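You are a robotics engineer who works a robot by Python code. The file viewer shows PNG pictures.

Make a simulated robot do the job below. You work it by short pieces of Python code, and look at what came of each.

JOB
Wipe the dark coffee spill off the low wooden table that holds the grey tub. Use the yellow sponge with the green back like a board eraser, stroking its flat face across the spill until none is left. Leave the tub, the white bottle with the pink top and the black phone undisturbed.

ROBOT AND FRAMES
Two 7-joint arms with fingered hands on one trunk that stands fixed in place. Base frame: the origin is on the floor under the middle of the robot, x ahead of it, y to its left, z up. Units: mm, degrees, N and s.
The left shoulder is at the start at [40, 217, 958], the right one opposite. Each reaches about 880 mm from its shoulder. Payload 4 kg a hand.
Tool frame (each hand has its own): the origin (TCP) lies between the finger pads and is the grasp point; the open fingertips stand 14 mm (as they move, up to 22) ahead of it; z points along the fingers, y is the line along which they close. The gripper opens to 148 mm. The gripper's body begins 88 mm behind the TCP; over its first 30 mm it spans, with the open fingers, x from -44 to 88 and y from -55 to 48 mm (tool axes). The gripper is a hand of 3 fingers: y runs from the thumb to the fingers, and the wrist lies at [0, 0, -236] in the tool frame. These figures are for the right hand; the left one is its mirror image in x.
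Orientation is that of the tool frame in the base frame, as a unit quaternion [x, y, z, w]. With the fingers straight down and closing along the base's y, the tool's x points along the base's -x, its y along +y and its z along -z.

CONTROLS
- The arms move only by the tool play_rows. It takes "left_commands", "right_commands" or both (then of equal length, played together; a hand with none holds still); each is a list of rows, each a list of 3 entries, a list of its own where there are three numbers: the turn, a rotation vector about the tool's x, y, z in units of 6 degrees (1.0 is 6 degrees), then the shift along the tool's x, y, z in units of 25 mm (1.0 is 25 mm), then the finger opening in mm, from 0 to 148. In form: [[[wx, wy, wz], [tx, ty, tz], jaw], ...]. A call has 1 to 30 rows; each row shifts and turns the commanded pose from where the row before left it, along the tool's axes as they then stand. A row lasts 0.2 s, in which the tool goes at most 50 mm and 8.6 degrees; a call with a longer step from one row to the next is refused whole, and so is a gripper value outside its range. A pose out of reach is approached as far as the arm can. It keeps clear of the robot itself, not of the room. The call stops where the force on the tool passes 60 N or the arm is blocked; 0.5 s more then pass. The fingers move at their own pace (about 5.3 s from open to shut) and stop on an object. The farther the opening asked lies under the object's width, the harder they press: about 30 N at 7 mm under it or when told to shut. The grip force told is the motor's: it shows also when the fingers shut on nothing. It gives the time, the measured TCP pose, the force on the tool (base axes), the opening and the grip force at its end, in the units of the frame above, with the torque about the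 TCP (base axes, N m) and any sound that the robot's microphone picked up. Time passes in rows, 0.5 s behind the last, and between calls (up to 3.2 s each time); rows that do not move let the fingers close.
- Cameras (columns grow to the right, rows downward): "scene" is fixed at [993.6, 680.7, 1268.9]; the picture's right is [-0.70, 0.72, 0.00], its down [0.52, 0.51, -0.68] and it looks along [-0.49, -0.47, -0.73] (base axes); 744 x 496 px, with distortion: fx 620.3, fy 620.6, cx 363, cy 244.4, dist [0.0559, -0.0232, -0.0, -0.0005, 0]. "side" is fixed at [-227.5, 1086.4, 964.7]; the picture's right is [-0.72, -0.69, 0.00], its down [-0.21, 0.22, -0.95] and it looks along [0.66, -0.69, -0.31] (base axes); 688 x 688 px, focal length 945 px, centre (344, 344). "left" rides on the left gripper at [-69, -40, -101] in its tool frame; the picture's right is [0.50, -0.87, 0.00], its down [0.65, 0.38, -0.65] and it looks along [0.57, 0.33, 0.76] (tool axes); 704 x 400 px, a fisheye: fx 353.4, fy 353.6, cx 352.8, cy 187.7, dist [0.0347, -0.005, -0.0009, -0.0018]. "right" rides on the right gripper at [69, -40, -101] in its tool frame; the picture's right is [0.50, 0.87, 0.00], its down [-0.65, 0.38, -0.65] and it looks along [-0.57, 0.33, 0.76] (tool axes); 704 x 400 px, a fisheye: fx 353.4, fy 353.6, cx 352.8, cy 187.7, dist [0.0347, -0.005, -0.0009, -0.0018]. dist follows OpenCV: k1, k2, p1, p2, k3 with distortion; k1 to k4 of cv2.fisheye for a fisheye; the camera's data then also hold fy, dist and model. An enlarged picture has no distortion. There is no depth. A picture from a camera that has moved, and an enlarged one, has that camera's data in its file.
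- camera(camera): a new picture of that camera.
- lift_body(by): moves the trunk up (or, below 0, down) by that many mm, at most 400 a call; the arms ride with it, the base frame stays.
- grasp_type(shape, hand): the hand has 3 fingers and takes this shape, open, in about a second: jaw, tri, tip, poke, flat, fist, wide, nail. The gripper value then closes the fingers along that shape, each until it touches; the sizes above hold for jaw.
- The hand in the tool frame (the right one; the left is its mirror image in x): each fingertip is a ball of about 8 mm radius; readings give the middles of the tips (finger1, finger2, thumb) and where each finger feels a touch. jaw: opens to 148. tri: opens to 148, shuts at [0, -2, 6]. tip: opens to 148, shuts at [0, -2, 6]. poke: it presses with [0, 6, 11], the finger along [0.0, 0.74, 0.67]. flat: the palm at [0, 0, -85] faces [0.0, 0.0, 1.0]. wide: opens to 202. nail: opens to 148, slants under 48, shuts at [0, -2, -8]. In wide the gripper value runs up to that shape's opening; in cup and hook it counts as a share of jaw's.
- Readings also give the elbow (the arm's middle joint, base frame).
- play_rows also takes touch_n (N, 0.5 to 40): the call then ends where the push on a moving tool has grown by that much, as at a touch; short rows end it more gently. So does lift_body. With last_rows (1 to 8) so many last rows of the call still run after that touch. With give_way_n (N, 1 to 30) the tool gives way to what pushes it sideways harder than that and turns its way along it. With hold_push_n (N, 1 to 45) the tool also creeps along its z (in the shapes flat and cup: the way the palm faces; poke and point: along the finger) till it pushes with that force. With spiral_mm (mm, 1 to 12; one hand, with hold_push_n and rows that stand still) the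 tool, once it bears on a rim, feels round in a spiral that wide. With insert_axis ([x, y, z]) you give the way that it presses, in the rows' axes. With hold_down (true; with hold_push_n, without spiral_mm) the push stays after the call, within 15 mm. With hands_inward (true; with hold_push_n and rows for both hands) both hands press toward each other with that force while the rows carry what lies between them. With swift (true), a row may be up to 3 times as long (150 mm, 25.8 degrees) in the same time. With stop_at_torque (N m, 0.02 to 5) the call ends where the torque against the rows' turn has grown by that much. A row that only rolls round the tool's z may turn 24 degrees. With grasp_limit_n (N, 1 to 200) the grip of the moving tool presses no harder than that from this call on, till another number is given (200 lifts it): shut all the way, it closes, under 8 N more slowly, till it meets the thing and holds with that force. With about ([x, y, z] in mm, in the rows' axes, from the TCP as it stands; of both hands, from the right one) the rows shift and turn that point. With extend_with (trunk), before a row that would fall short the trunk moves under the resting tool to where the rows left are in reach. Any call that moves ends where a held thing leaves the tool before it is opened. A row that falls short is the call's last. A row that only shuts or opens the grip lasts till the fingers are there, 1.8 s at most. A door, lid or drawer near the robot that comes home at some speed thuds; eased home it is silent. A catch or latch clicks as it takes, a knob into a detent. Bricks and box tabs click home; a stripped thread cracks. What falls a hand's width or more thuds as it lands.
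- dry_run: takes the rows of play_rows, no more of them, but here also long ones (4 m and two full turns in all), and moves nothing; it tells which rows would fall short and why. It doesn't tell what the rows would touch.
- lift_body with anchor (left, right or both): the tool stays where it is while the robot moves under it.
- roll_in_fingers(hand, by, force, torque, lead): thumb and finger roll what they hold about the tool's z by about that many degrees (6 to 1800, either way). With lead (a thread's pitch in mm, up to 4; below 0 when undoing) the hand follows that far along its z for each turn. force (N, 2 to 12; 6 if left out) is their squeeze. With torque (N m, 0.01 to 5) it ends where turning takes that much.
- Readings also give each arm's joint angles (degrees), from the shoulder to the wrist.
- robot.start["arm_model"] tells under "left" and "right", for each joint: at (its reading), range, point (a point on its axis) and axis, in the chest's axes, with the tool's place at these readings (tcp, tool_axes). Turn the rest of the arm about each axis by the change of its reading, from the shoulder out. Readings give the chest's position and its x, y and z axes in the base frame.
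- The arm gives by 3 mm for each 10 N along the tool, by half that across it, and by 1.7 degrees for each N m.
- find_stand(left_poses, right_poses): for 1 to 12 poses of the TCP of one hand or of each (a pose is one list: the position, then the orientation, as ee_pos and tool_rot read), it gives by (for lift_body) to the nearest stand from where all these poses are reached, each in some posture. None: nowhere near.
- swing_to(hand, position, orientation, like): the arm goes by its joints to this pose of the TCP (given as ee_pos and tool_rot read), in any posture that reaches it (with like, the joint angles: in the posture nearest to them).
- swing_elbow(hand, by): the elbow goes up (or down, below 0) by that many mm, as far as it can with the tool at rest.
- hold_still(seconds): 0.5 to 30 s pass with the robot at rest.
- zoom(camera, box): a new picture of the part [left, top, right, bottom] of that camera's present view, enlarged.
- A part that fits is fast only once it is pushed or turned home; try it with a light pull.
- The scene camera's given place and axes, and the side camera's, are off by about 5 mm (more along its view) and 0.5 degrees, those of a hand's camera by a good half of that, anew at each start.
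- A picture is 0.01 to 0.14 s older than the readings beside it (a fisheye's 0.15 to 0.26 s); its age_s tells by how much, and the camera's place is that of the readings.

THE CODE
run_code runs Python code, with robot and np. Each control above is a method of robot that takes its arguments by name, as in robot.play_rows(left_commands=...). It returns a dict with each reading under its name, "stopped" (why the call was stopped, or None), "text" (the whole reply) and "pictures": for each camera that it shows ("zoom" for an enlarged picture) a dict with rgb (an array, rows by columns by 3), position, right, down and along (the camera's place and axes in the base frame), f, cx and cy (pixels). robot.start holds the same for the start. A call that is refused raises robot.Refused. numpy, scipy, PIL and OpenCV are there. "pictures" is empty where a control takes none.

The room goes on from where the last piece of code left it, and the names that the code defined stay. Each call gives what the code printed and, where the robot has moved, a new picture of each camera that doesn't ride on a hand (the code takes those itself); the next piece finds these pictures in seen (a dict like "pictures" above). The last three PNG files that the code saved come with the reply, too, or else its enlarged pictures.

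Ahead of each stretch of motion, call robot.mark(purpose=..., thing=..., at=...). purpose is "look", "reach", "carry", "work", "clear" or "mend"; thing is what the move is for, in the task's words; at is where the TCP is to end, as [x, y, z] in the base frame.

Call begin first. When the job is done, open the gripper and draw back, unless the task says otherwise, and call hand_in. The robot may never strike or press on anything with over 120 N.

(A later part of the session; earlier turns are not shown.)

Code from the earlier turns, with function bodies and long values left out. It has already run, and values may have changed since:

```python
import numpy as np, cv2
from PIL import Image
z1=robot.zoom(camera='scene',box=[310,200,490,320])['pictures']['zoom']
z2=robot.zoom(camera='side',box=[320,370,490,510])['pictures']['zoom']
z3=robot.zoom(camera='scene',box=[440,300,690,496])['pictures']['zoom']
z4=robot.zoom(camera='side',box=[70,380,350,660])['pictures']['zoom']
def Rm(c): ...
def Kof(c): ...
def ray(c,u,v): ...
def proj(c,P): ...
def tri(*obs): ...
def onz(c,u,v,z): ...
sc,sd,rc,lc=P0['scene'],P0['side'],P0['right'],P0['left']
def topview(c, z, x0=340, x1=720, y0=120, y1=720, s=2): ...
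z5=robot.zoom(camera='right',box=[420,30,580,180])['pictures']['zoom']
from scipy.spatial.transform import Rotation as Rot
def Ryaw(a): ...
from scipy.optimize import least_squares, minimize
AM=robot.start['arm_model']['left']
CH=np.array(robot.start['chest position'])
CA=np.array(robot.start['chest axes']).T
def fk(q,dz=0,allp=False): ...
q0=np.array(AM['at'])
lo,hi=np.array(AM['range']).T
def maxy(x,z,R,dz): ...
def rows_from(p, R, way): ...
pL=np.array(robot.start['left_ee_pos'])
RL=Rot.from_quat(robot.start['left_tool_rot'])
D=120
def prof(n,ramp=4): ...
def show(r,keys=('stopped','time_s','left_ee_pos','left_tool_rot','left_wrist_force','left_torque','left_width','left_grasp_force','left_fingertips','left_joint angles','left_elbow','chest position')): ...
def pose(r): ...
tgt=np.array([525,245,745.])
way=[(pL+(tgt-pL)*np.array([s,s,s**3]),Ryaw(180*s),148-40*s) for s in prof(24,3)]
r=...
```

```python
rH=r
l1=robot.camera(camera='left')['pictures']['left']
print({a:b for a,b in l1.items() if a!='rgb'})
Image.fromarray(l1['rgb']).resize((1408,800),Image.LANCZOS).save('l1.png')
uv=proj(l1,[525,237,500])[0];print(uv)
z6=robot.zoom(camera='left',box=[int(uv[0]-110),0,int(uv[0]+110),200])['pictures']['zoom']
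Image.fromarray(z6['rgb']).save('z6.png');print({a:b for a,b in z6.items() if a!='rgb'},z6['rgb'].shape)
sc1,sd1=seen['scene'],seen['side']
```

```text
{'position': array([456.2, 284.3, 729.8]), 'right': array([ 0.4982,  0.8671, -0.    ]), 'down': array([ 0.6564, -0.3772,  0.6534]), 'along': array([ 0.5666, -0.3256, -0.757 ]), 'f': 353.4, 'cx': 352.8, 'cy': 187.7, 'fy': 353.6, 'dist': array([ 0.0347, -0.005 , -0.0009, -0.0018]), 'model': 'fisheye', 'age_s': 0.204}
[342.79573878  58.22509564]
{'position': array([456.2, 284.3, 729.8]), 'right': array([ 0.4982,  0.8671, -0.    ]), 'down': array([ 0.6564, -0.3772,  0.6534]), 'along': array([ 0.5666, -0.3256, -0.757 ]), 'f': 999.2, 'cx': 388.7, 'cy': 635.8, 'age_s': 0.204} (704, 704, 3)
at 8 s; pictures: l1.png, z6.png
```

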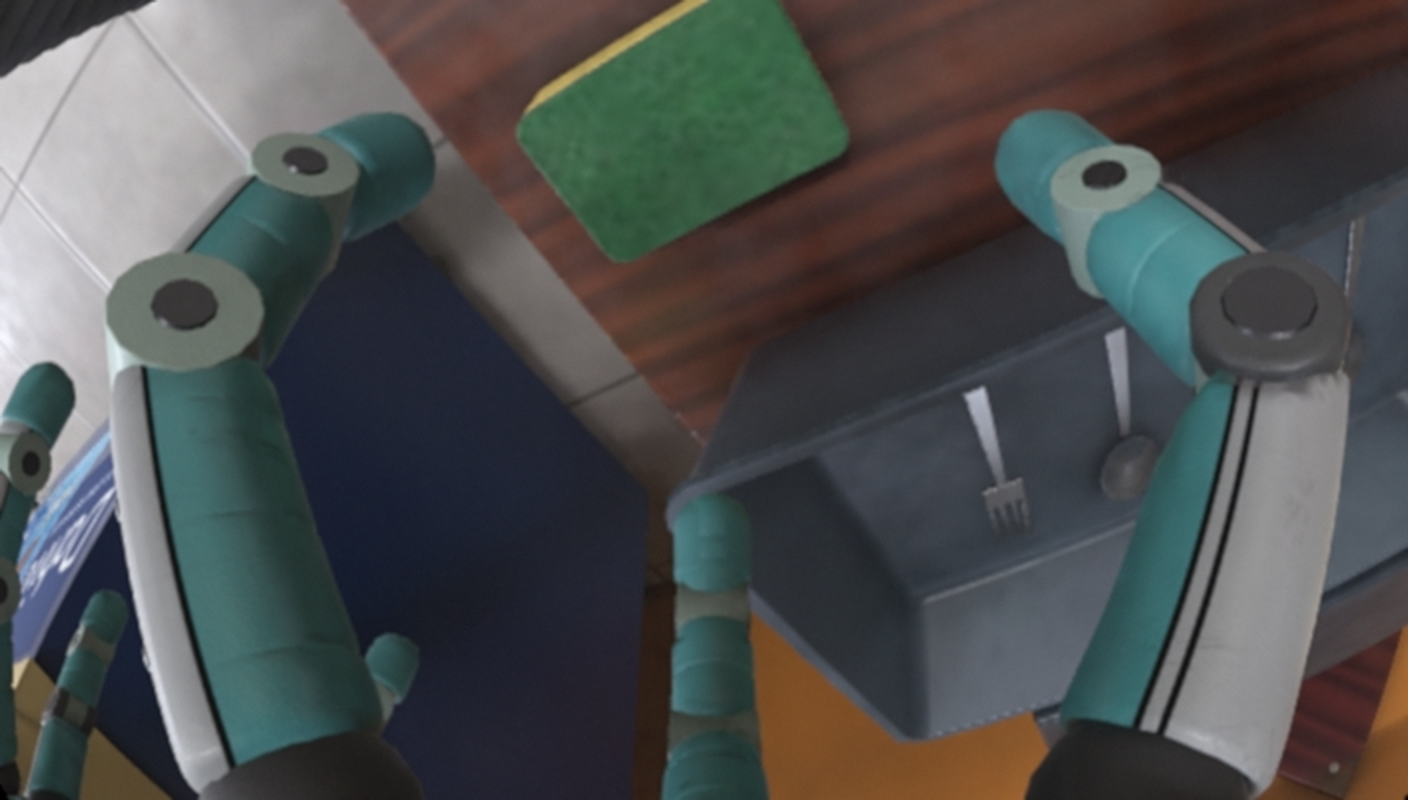

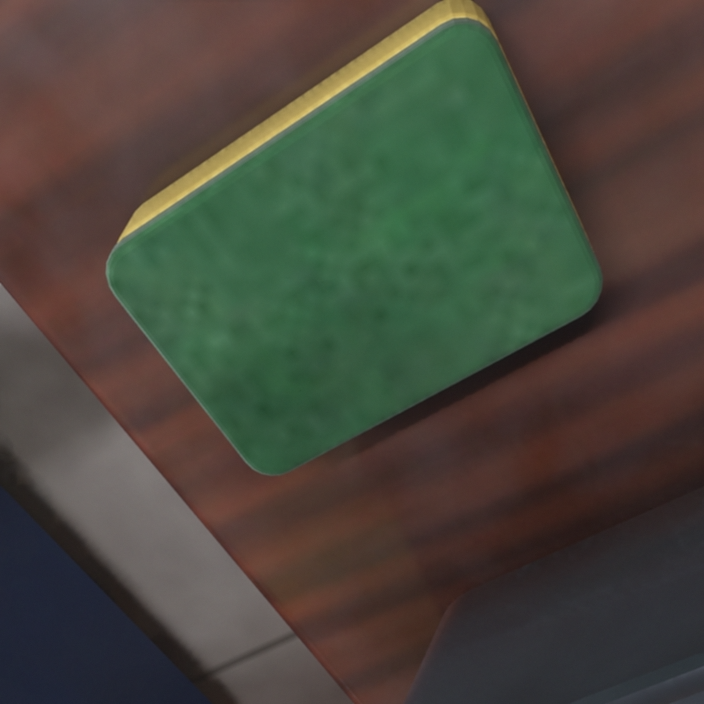

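```python
def inter(a,b,c,d):
    h=lambda p:np.r_[p,1.]
    x=np.cross(np.cross(h(a),h(b)),np.cross(h(c),h(d)));return x[:2]/x[2]
def green_corners(z):
    im=z['rgb'].astype(int);m=((im[...,1]-im[...,0]>12)&(im[...,1]-im[...,2]>8)).astype(np.uint8)
    m=cv2.morphologyEx(m,cv2.MORPH_CLOSE,np.ones((3,3)))
    c=max(cv2.findContours(m,cv2.RETR_EXTERNAL,cv2.CHAIN_APPROX_NONE)[0],key=cv2.contourArea)
    ap=cv2.approxPolyDP(c,0.04*cv2.arcLength(c,True),True)[:,0].astype(float);c=c[:,0].astype(float)
    L=[]
    for i in range(4):
        a,b=ap[i],ap[(i+1)%4];d=b-a;l=np.linalg.norm(d);d/=l
        t=(c-a)@d/l;n=np.abs((c-a)@[-d[1],d[0]])
        f=cv2.fitLine(c[(t>.2)&(t<.8)&(n<25)].astype(np.float32),cv2.DIST_HUBER,0,.01,.01).ravel();L.append((f[2:],f[2:]+100*f[:2]))
    return [inter(*L[i-1],*L[i]) for i in range(4)]
c6=green_corners(z6);c5=green_corners(z5)
print(np.round(c6),np.round(c5))
for zz in (500,505,510):
    print(zz,[onz(z6,*c,zz)[:2].tolist() for c in c6]);print('   ',[onz(z5,*c,zz)[:2].tolist() for c in c5])
zc=robot.zoom(camera='scene',box=[230,110,450,270])['pictures']['zoom']
zd=robot.zoom(camera='side',box=[310,200,540,400])['pictures']['zoom']
def tips(r,h='left'):
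    return np.array(r[h+'_ee_pos'])+Rot.from_quat(r[h+'_tool_rot']).apply(r[h+'_fingertips'])
def overlay(z,P,rad=8,name=None):
    im=z['rgb'].copy()
    for p in P:
        u=proj(z,p)[0];d=(p-z['position'])@z['along'];cv2.circle(im,(int(round(u[0])),int(round(u[1]))),int(round(rad*z['f']/d)),(255,0,0),1);print(np.round(p),u.round(1))
    Image.fromarray(im).resize((im.shape[1]*2,im.shape[0]*2),Image.LANCZOS).save(name)
T=np.vstack([tips(rH),tips(rH,'right')])
overlay(zc,T,name='zc.png');overlay(zd,T,name='zd.png')
```

```text
[[477.   2.]
 [ 89. 263.]
 [264. 483.]
 [613. 298.]] [[268. 259.]
 [123. 433.]
 [338. 552.]
 [491. 407.]]
500 [[494.3, 282.4], [495.7, 182.2], [564.6, 183.3], [563.5, 283.4]]
    [[493.7, 187.7], [559.9, 188.5], [558.3, 287.1], [492.6, 286.7]]
505 [[493.5, 282.5], [494.9, 184.4], [562.2, 185.5], [561.1, 283.4]]
    [[493.1, 184.9], [558.4, 185.7], [556.8, 282.9], [492.1, 282.5]]
510 [[492.6, 282.5], [494.0, 186.7], [559.9, 187.7], [558.8, 283.5]]
    [[492.6, 182.1], [556.9, 182.9], [555.3, 278.7], [491.5, 278.3]]
[469. 211. 623.] [506.7 262. ]
[577. 211. 622.] [346.4 376. ]
[523. 306. 622.] [577.9 419.7]
[450.  75. 625.] [341.6 118.2]
[592.  75. 624.] [133.2 249.9]
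[521. -48. 624.] [89.5 79.4]
[469. 211. 623.] [355.4 435.2]
[577. 211. 622.] [162.9 385.8]
[523. 306. 622.] [101.4 458.5]
[450.  75. 625.] [584.  372.5]
[592.  75. 624.] [333.4 317.7]
[521. -48. 624.] [607.6 298.1]
at 8 s; pictures: zc.png, zd.png
```

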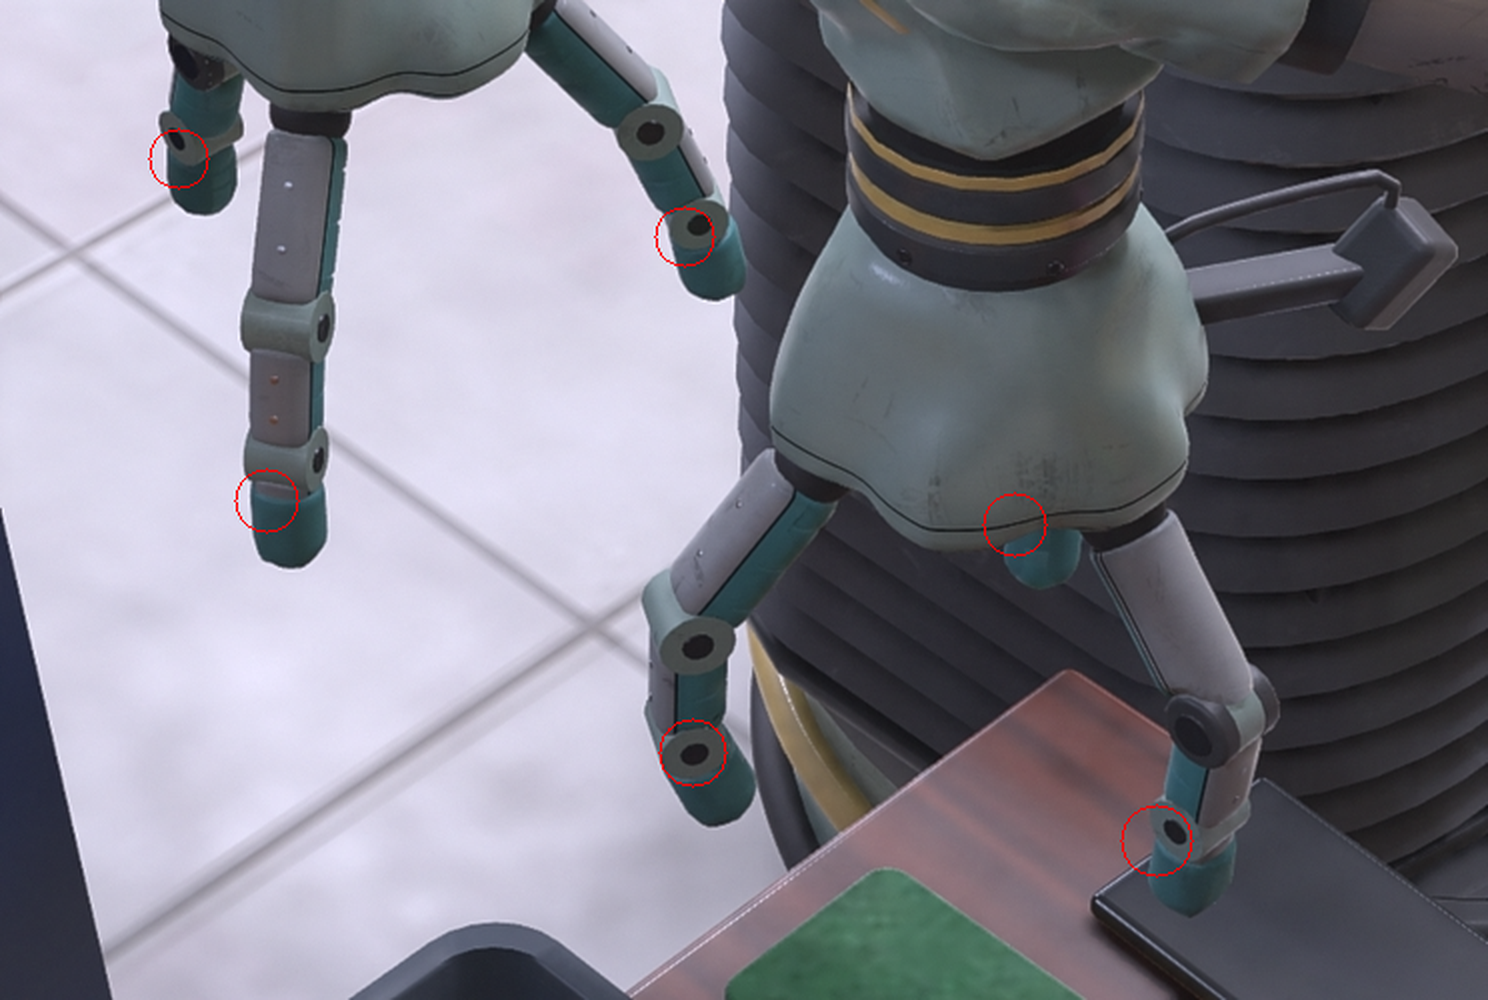

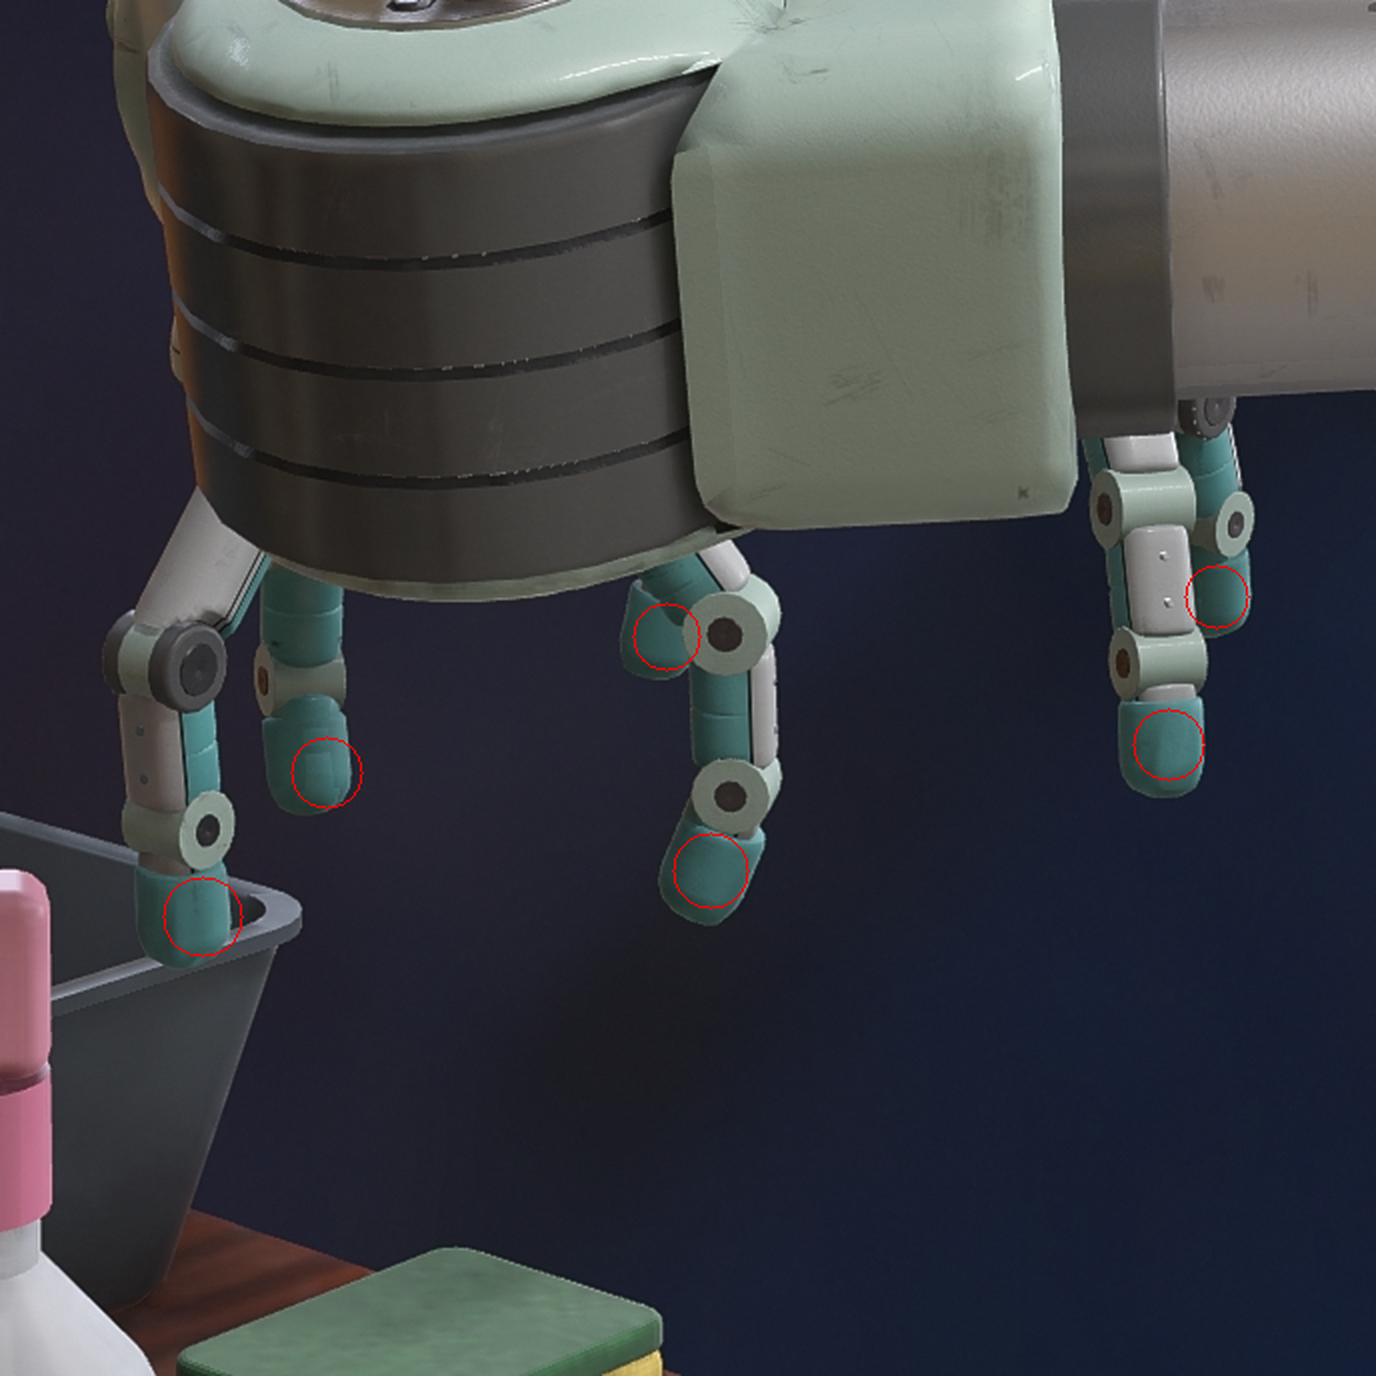

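```python
def corr(c,x):
    c=dict(c);R=Rot.from_rotvec(np.radians(x[3:]))
    c['position']=np.array(c['position'])+x[:3]
    for k in('right','down','along'): c[k]=R.apply(np.array(c[k],float))
    return c
known=[(0,zc,T[0],(1041/2,553/2)),(0,zc,T[1],(718/2,790/2)),(0,zc,T[2],(1188/2,879/2)),(0,zc,T[3],(712/2,268/2)),(0,zc,T[4],(290/2,535/2)),(0,zc,T[5],(202/2,184/2)),
 (1,zd,T[0],(704/2,882/2)),(1,zd,T[1],(309/2,775/2)),(1,zd,T[2],(184/2,924/2)),(1,zd,T[3],(1161/2,758/2)),(1,zd,T[4],(657/2,643/2)),(1,zd,T[5],(1215/2,602/2))]
free={'s_nr':[(0,z1,(219,201)),(1,z2,(415,201)),(2,z6,c6[1]),(3,z5,c5[0])],
's_fr':[(0,z1,(108,291)),(1,z2,(263,152)),(2,z6,c6[2]),(3,z5,c5[1])],
's_fl':[(0,z1,(281,417)),(1,z2,(72,230)),(2,z6,c6[3]),(3,z5,c5[2])],
's_nl':[(0,z1,(392,321)),(1,z2,(222,284)),(2,z6,c6[0]),(3,z5,c5[3])],
't_nl':[(0,z3,(635,259)),(1,z4,(241,586)),(2,lc,(195,89))],
't_nr':[(0,z1,(339,72)),(1,sd,(510,444))],
'p1':[(0,z1,(466,145)),(1,z2,(624,406))],'p2':[(0,z1,(355,224)),(1,z2,(454,340)),(3,z5,(441,160))],'p3':[(0,z1,(606,417)),(1,z2,(136,470))],'p4':[(0,z1,(718,326)),(1,z2,(306,543))]}
names=list(free)
def res(x):
    C=x[:24].reshape(4,6);Pp=x[24:].reshape(-1,3);o=[]
    def e(i,c,p,uv):
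        c2=corr(c,C[i]);d=(p-c2['position'])@c2['along'];return (proj(c2,p)[0]-uv)*d/c['f']
    for i,c,p,uv in known:o+=list(e(i,c,p,uv)/1.2)
    for n,p in zip(names,Pp):
        for i,c,uv in free[n]:
            if c is lc: o+=list((proj(c,p)[0]-uv)/3.)
            else:o+=list(e(i,c,p,uv)/1.0)
    o+=list((C/np.array([[4,4,4,.4,.4,.4]]*2+[[2,2,2,.25,.25,.25]]*2)).ravel());return np.array(o)
x0=np.r_[np.zeros(24),np.ravel([tri(*[(c,*uv) for i,c,uv in free[n]])[0] for n in names])]
s=least_squares(res,x0);CC=s.x[:24].reshape(4,6);print(CC.round(2),np.sqrt(np.mean(s.fun**2)))
for n,p in zip(names,s.x[24:].reshape(-1,3)):print(n,p.round(1))
S=lambda c:corr(c,CC[0]);Dd=lambda c:corr(c,CC[1])
print('sponge bottom',tri((S(z1),281,463),(Dd(z2),79,320)))
ze=robot.zoom(camera='scene',box=[430,225,590,365])['pictures']['zoom']
zf=robot.zoom(camera='side',box=[200,320,410,530])['pictures']['zoom']
```

```text
[[-2.09 -5.09  0.86 -0.26  0.08  0.22]
 [ 1.33 -4.9   0.74 -0.08  0.11  0.04]
 [ 0.65 -3.78 -1.54 -0.19  0.02 -0.05]
 [ 1.    0.83  0.38  0.05 -0.12 -0.02]] 0.5470583392005202
s_nr [494.4 183.3 511.3]
s_fr [558.8 184.7 511.2]
s_fl [556.9 278.3 512.3]
s_nl [493.  277.4 512.4]
t_nl [382.6 671.1 478.8]
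t_nr [381.7 146.3 479.1]
p1 [383.1 220.3 487.6]
p2 [449.9 218.  488.2]
p3 [456.2 354.3 488.4]
p4 [389.8 357.3 489.2]
sponge bottom (array([555. , 276.4, 481. ]), [np.float64(0.0), np.float64(0.0)])
at 8 s; pictures: 043_zoom.png, 044_zoom.png
```

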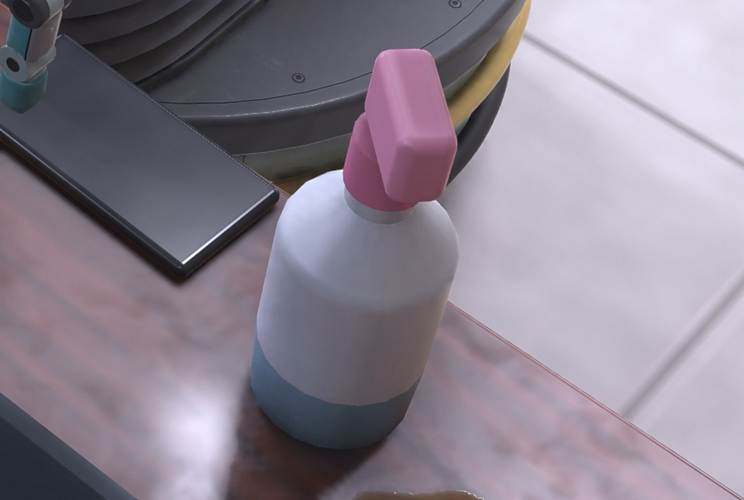

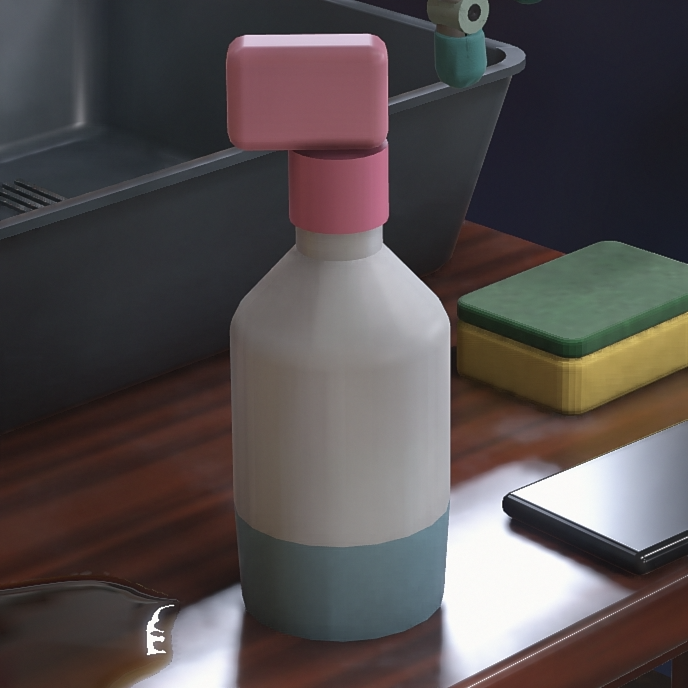

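```python
print('neck',tri((S(ze),381,187),(Dd(zf),339,218)),'head ends',tri((S(ze),405,50),(Dd(zf),384,40)),tri((S(ze),426,143),(Dd(zf),232,40)))
print('tub', tri((S(sc),301,259),(Dd(sd),360,335)),tri((S(sc),542,447),(Dd(sd),88,425)), onz(S(z3),0,117,576),onz(S(z3),250,312,576))
YAW=181
p,R=pose(rH);G=np.array([525.7,240.5,504.5])
way=[]
for s in prof(9,3):
    sx=min(1,s*2)
    way.append((p+(G-p)*np.array([sx,sx,s]),Ryaw(180+sx),108-10*s))
robot.mark(purpose='reach',thing='yellow sponge with the green back',at=G.tolist())
r=robot.play_rows(left_commands=rows_from(p,R,way));show(r)
l2=robot.camera(camera='left')['pictures']['left'];Image.fromarray(l2['rgb']).resize((1408,800),Image.LANCZOS).save('l2.png')
```

```text
neck (array([456.3, 434. , 613.6]), [np.float64(0.7), np.float64(0.7)]) head ends (array([445. , 424.1, 674.2]), [np.float64(0.7), np.float64(0.7)]) (array([479.2, 457. , 674.8]), [np.float64(0.4), np.float64(0.4)])
tub (array([617., 174., 577.]), [np.float64(1.5), np.float64(1.5)]) (array([614.9, 596.8, 573.6]), [np.float64(2.2), np.float64(2.2)]) [610.  400.5 576. ] [610.  555.9 576. ]
time_s: 10.5
left_ee_pos: [524.3, 242.7, 502.9]
left_tool_rot: [1.0, 0.005, -0.002, 0.001]
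left_wrist_force: [-1.0, -1.3, 0.8]
left_torque: [-0.03, -0.03, -0.02]
left_width: 98.2
left_grasp_force: 0.1
left_shape: jaw
left_fingertips: [[-48.4, 28.6, 6.2], [50.1, 28.6, 6.0], [0.6, -56.9, 5.7]]
left_joint angles: [66.4, 40.2, -70.3, 92.3, -146.3, 115.9, 100.3]
left_elbow: [315.6, 429.3, 730.1]
left joints allow a turn about the tool's z of: [290.0, -80.0]
trunk travel left (down, up): [-8.0, 498.0]
chest position: [3.8, 0.9, 840.3]
at 10 s; pictures: scene, side, l2.png
```

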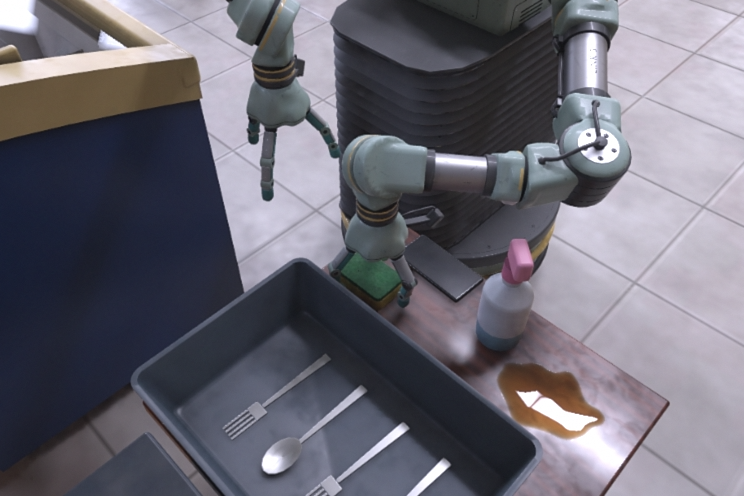

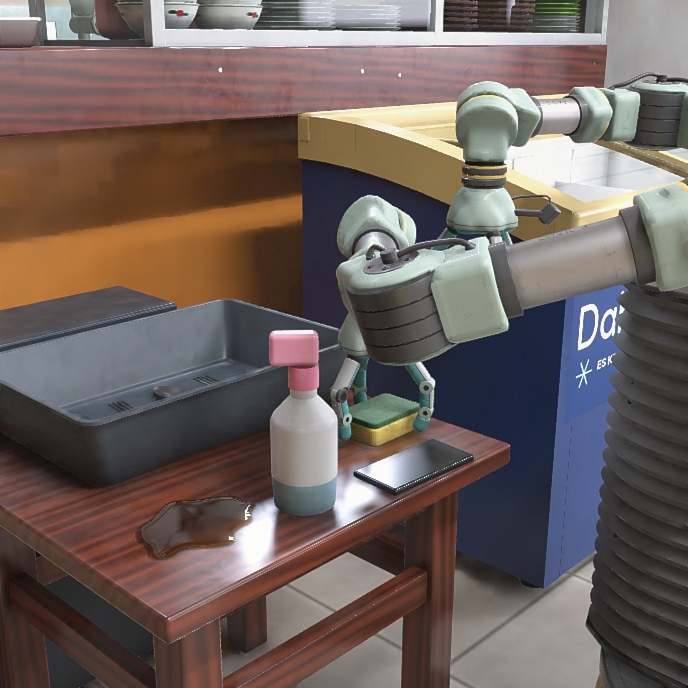

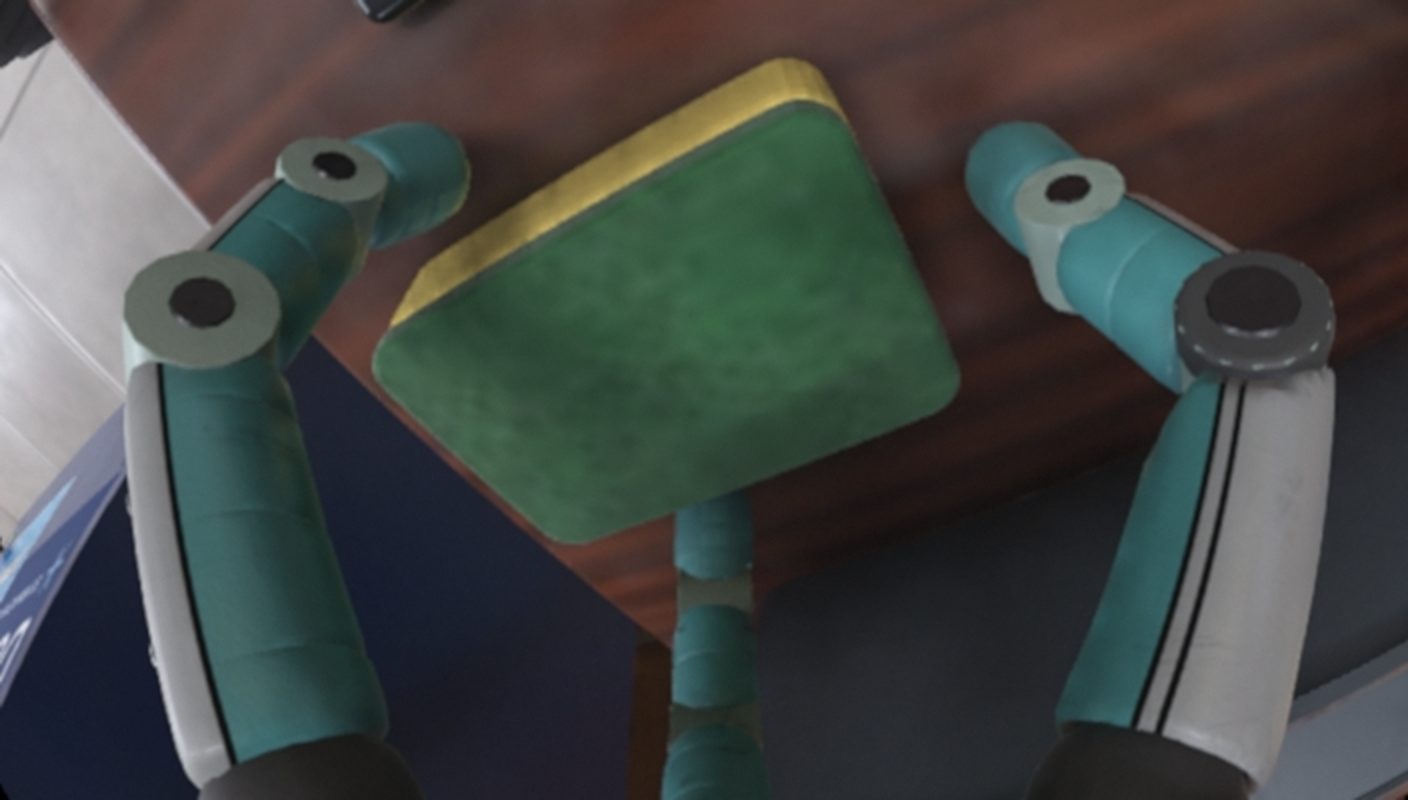

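```python
p,R=pose(r);G2=np.array([525.5,240.5,504.0])
way=[(G2,Ryaw(181),88)]+[(G2,Ryaw(181),64)]*3
r=robot.play_rows(left_commands=rows_from(p,R,way),grasp_limit_n=24);show(r)
l3=robot.camera(camera='left')['pictures']['left'];Image.fromarray(l3['rgb']).resize((1408,800),Image.LANCZOS).save('l3.png')
zz=robot.zoom(camera='side',box=[310,340,460,470])['pictures']['zoom'];Image.fromarray(zz['rgb']).save('zz.png')
```

```text
time_s: 12.4
left_ee_pos: [526.3, 239.2, 505.5]
left_tool_rot: [1.0, 0.01, 0.004, 0.001]
left_wrist_force: [0.8, 0.7, 0.4]
left_mean force: [-0.09, 0.01, 0.41]
left_torque: [-0.02, 0.0, -0.01]
left_width: 48.1
left_grasp_force: 0.9
left_shape: jaw
left_fingertips: [[-28.1, 16.0, 5.6], [28.8, 16.0, 6.6], [-0.4, -32.1, 5.7]]
left_joint angles: [66.3, 40.2, -70.1, 92.9, -146.7, 115.8, 101.4]
left_elbow: [316.4, 428.0, 728.5]
left joints allow a turn about the tool's z of: [290.0, -80.0]
trunk travel left (down, up): [-8.0, 498.0]
chest position: [3.7, 0.9, 840.3]
at 13 s; pictures: scene, side, l3.png, zz.png
```

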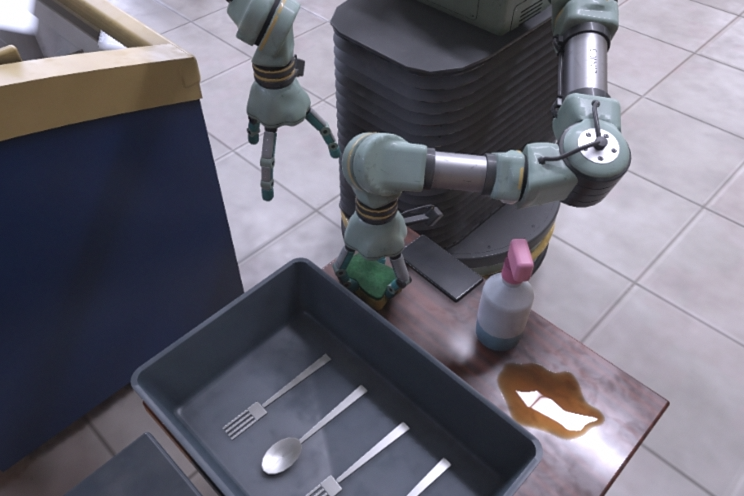

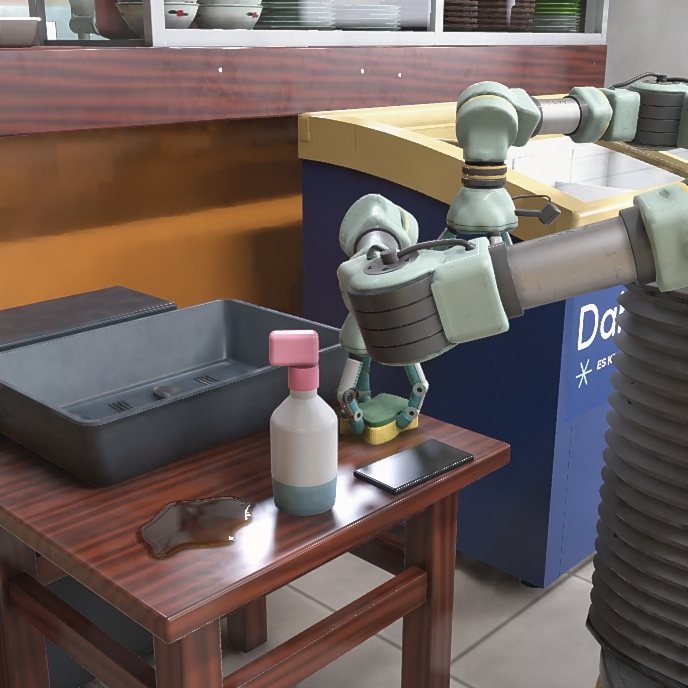

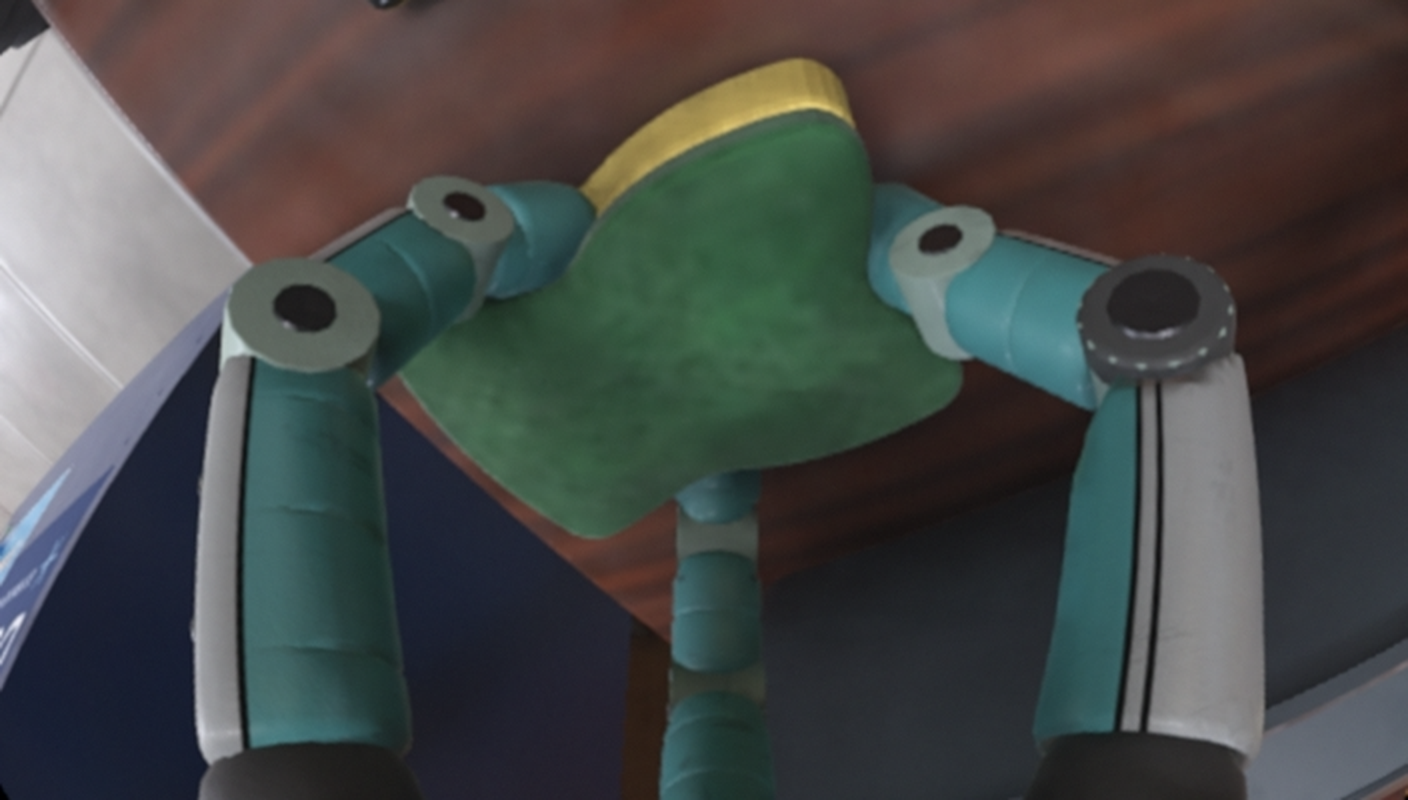

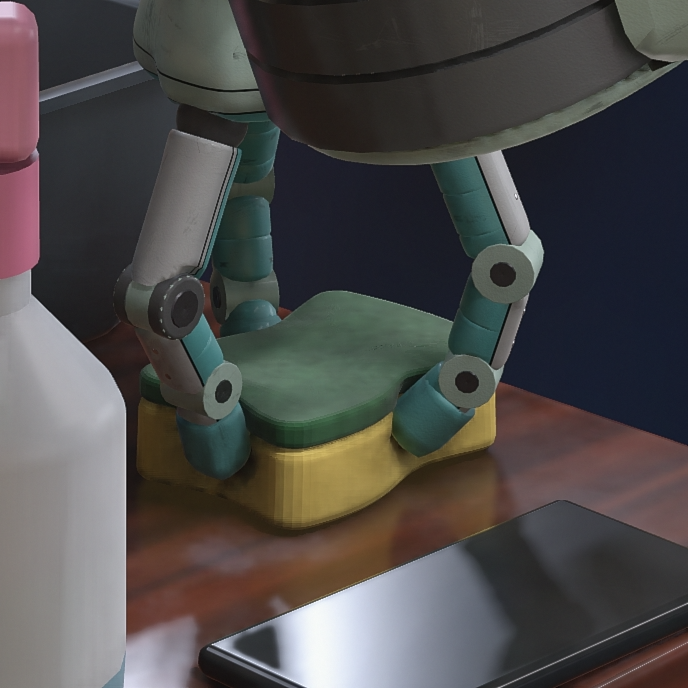

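```python
rr=robot.camera(camera='left');print(rr['text'])
Image.fromarray(rr['pictures']['left']['rgb']).resize((1408,800),Image.LANCZOS).save('l3.png')
Image.fromarray(topview(S(sc),480,x0=360,x1=660,y0=380,y1=700,s=3)).save('t1.png');Image.fromarray(topview(Dd(z4),480,x0=360,x1=660,y0=380,y1=700,s=3)).save('t2.png')
```

```text
taken
at 13 s; pictures: l3.png, t1.png, t2.png
```

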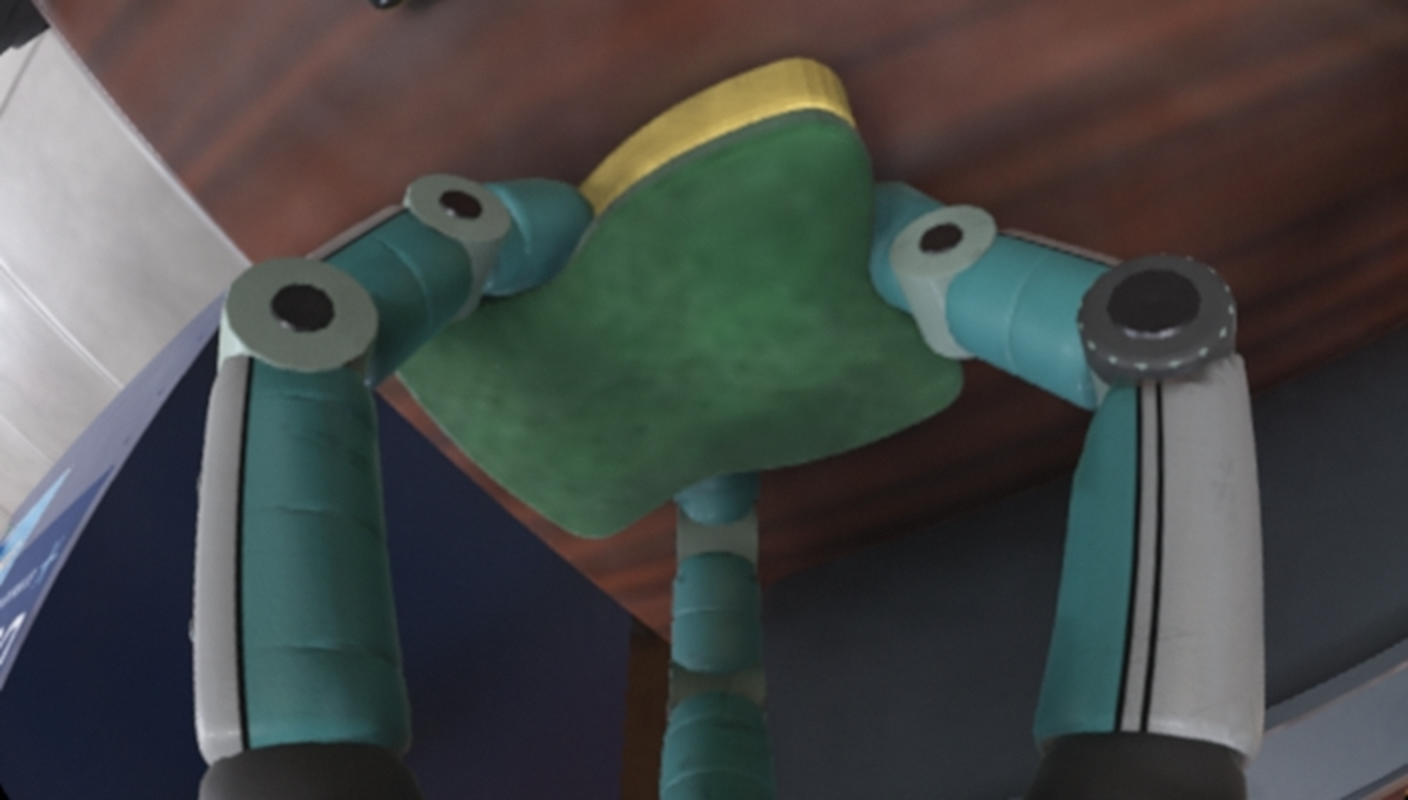

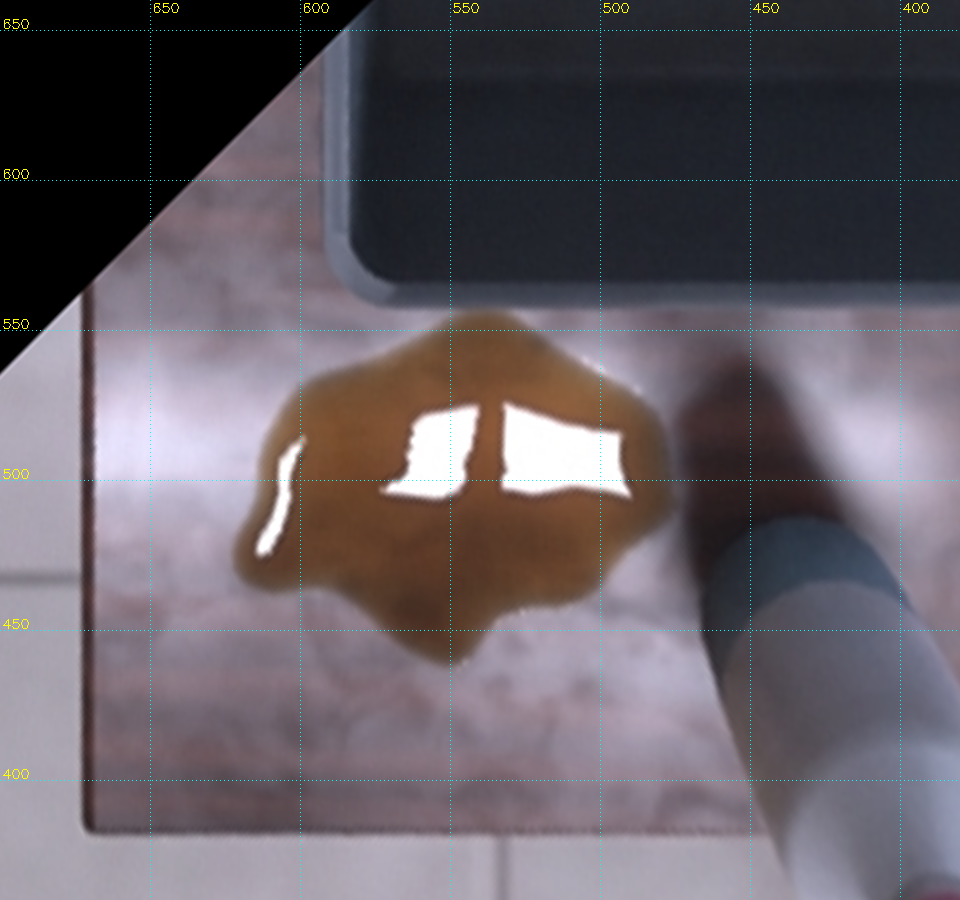

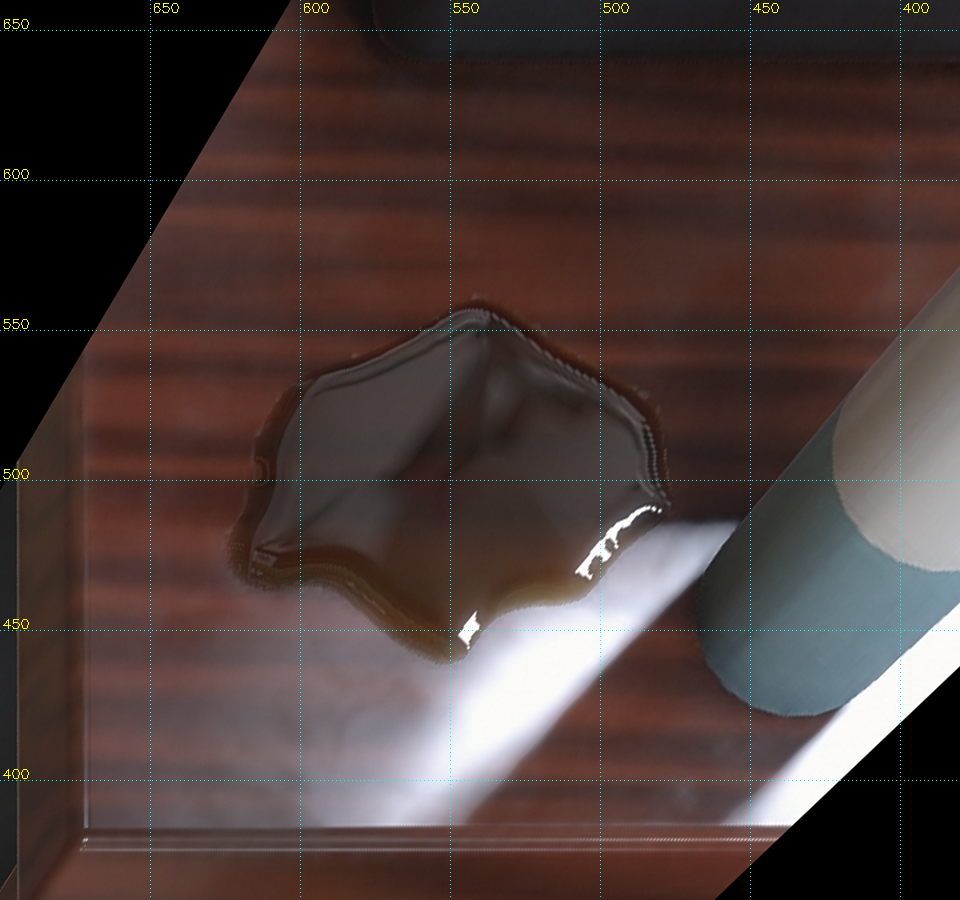

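```python
rG=r
p,R=pose(r)
robot.mark(purpose='carry',thing='yellow sponge with the green back',at=[464,630,506])
way=[(p+np.array([0,0,45])*s,R,64) for s in prof(4,2)]
r=robot.play_rows(left_commands=rows_from(p,R,way));show(r)
l3=robot.camera(camera='left')['pictures']['left'];Image.fromarray(l3['rgb']).resize((1408,800),Image.LANCZOS).save('l3.png')
zz=robot.zoom(camera='side',box=[310,320,460,470])['pictures']['zoom'];Image.fromarray(zz['rgb']).save('zz.png')
```

```text
time_s: 13.8
left_ee_pos: [525.4, 237.7, 549.8]
left_tool_rot: [1.0, 0.01, 0.004, 0.001]
left_wrist_force: [-0.3, 0.5, 1.2]
left_torque: [0.01, 0.03, 0.0]
left_width: 48.5
left_grasp_force: 0.4
left_shape: jaw
left_fingertips: [[-31.9, 17.9, 7.1], [30.7, 18.8, 6.8], [0.7, -34.0, 7.3]]
left_joint angles: [71.7, 40.9, -70.6, 95.0, -145.0, 120.8, 100.5]
left_elbow: [323.6, 433.9, 757.2]
left joints allow a turn about the tool's z of: [290.0, -80.0]
trunk travel left (down, up): [-8.0, 498.0]
chest position: [3.8, 0.9, 840.3]
at 14 s; pictures: scene, side, l3.png, zz.png
```

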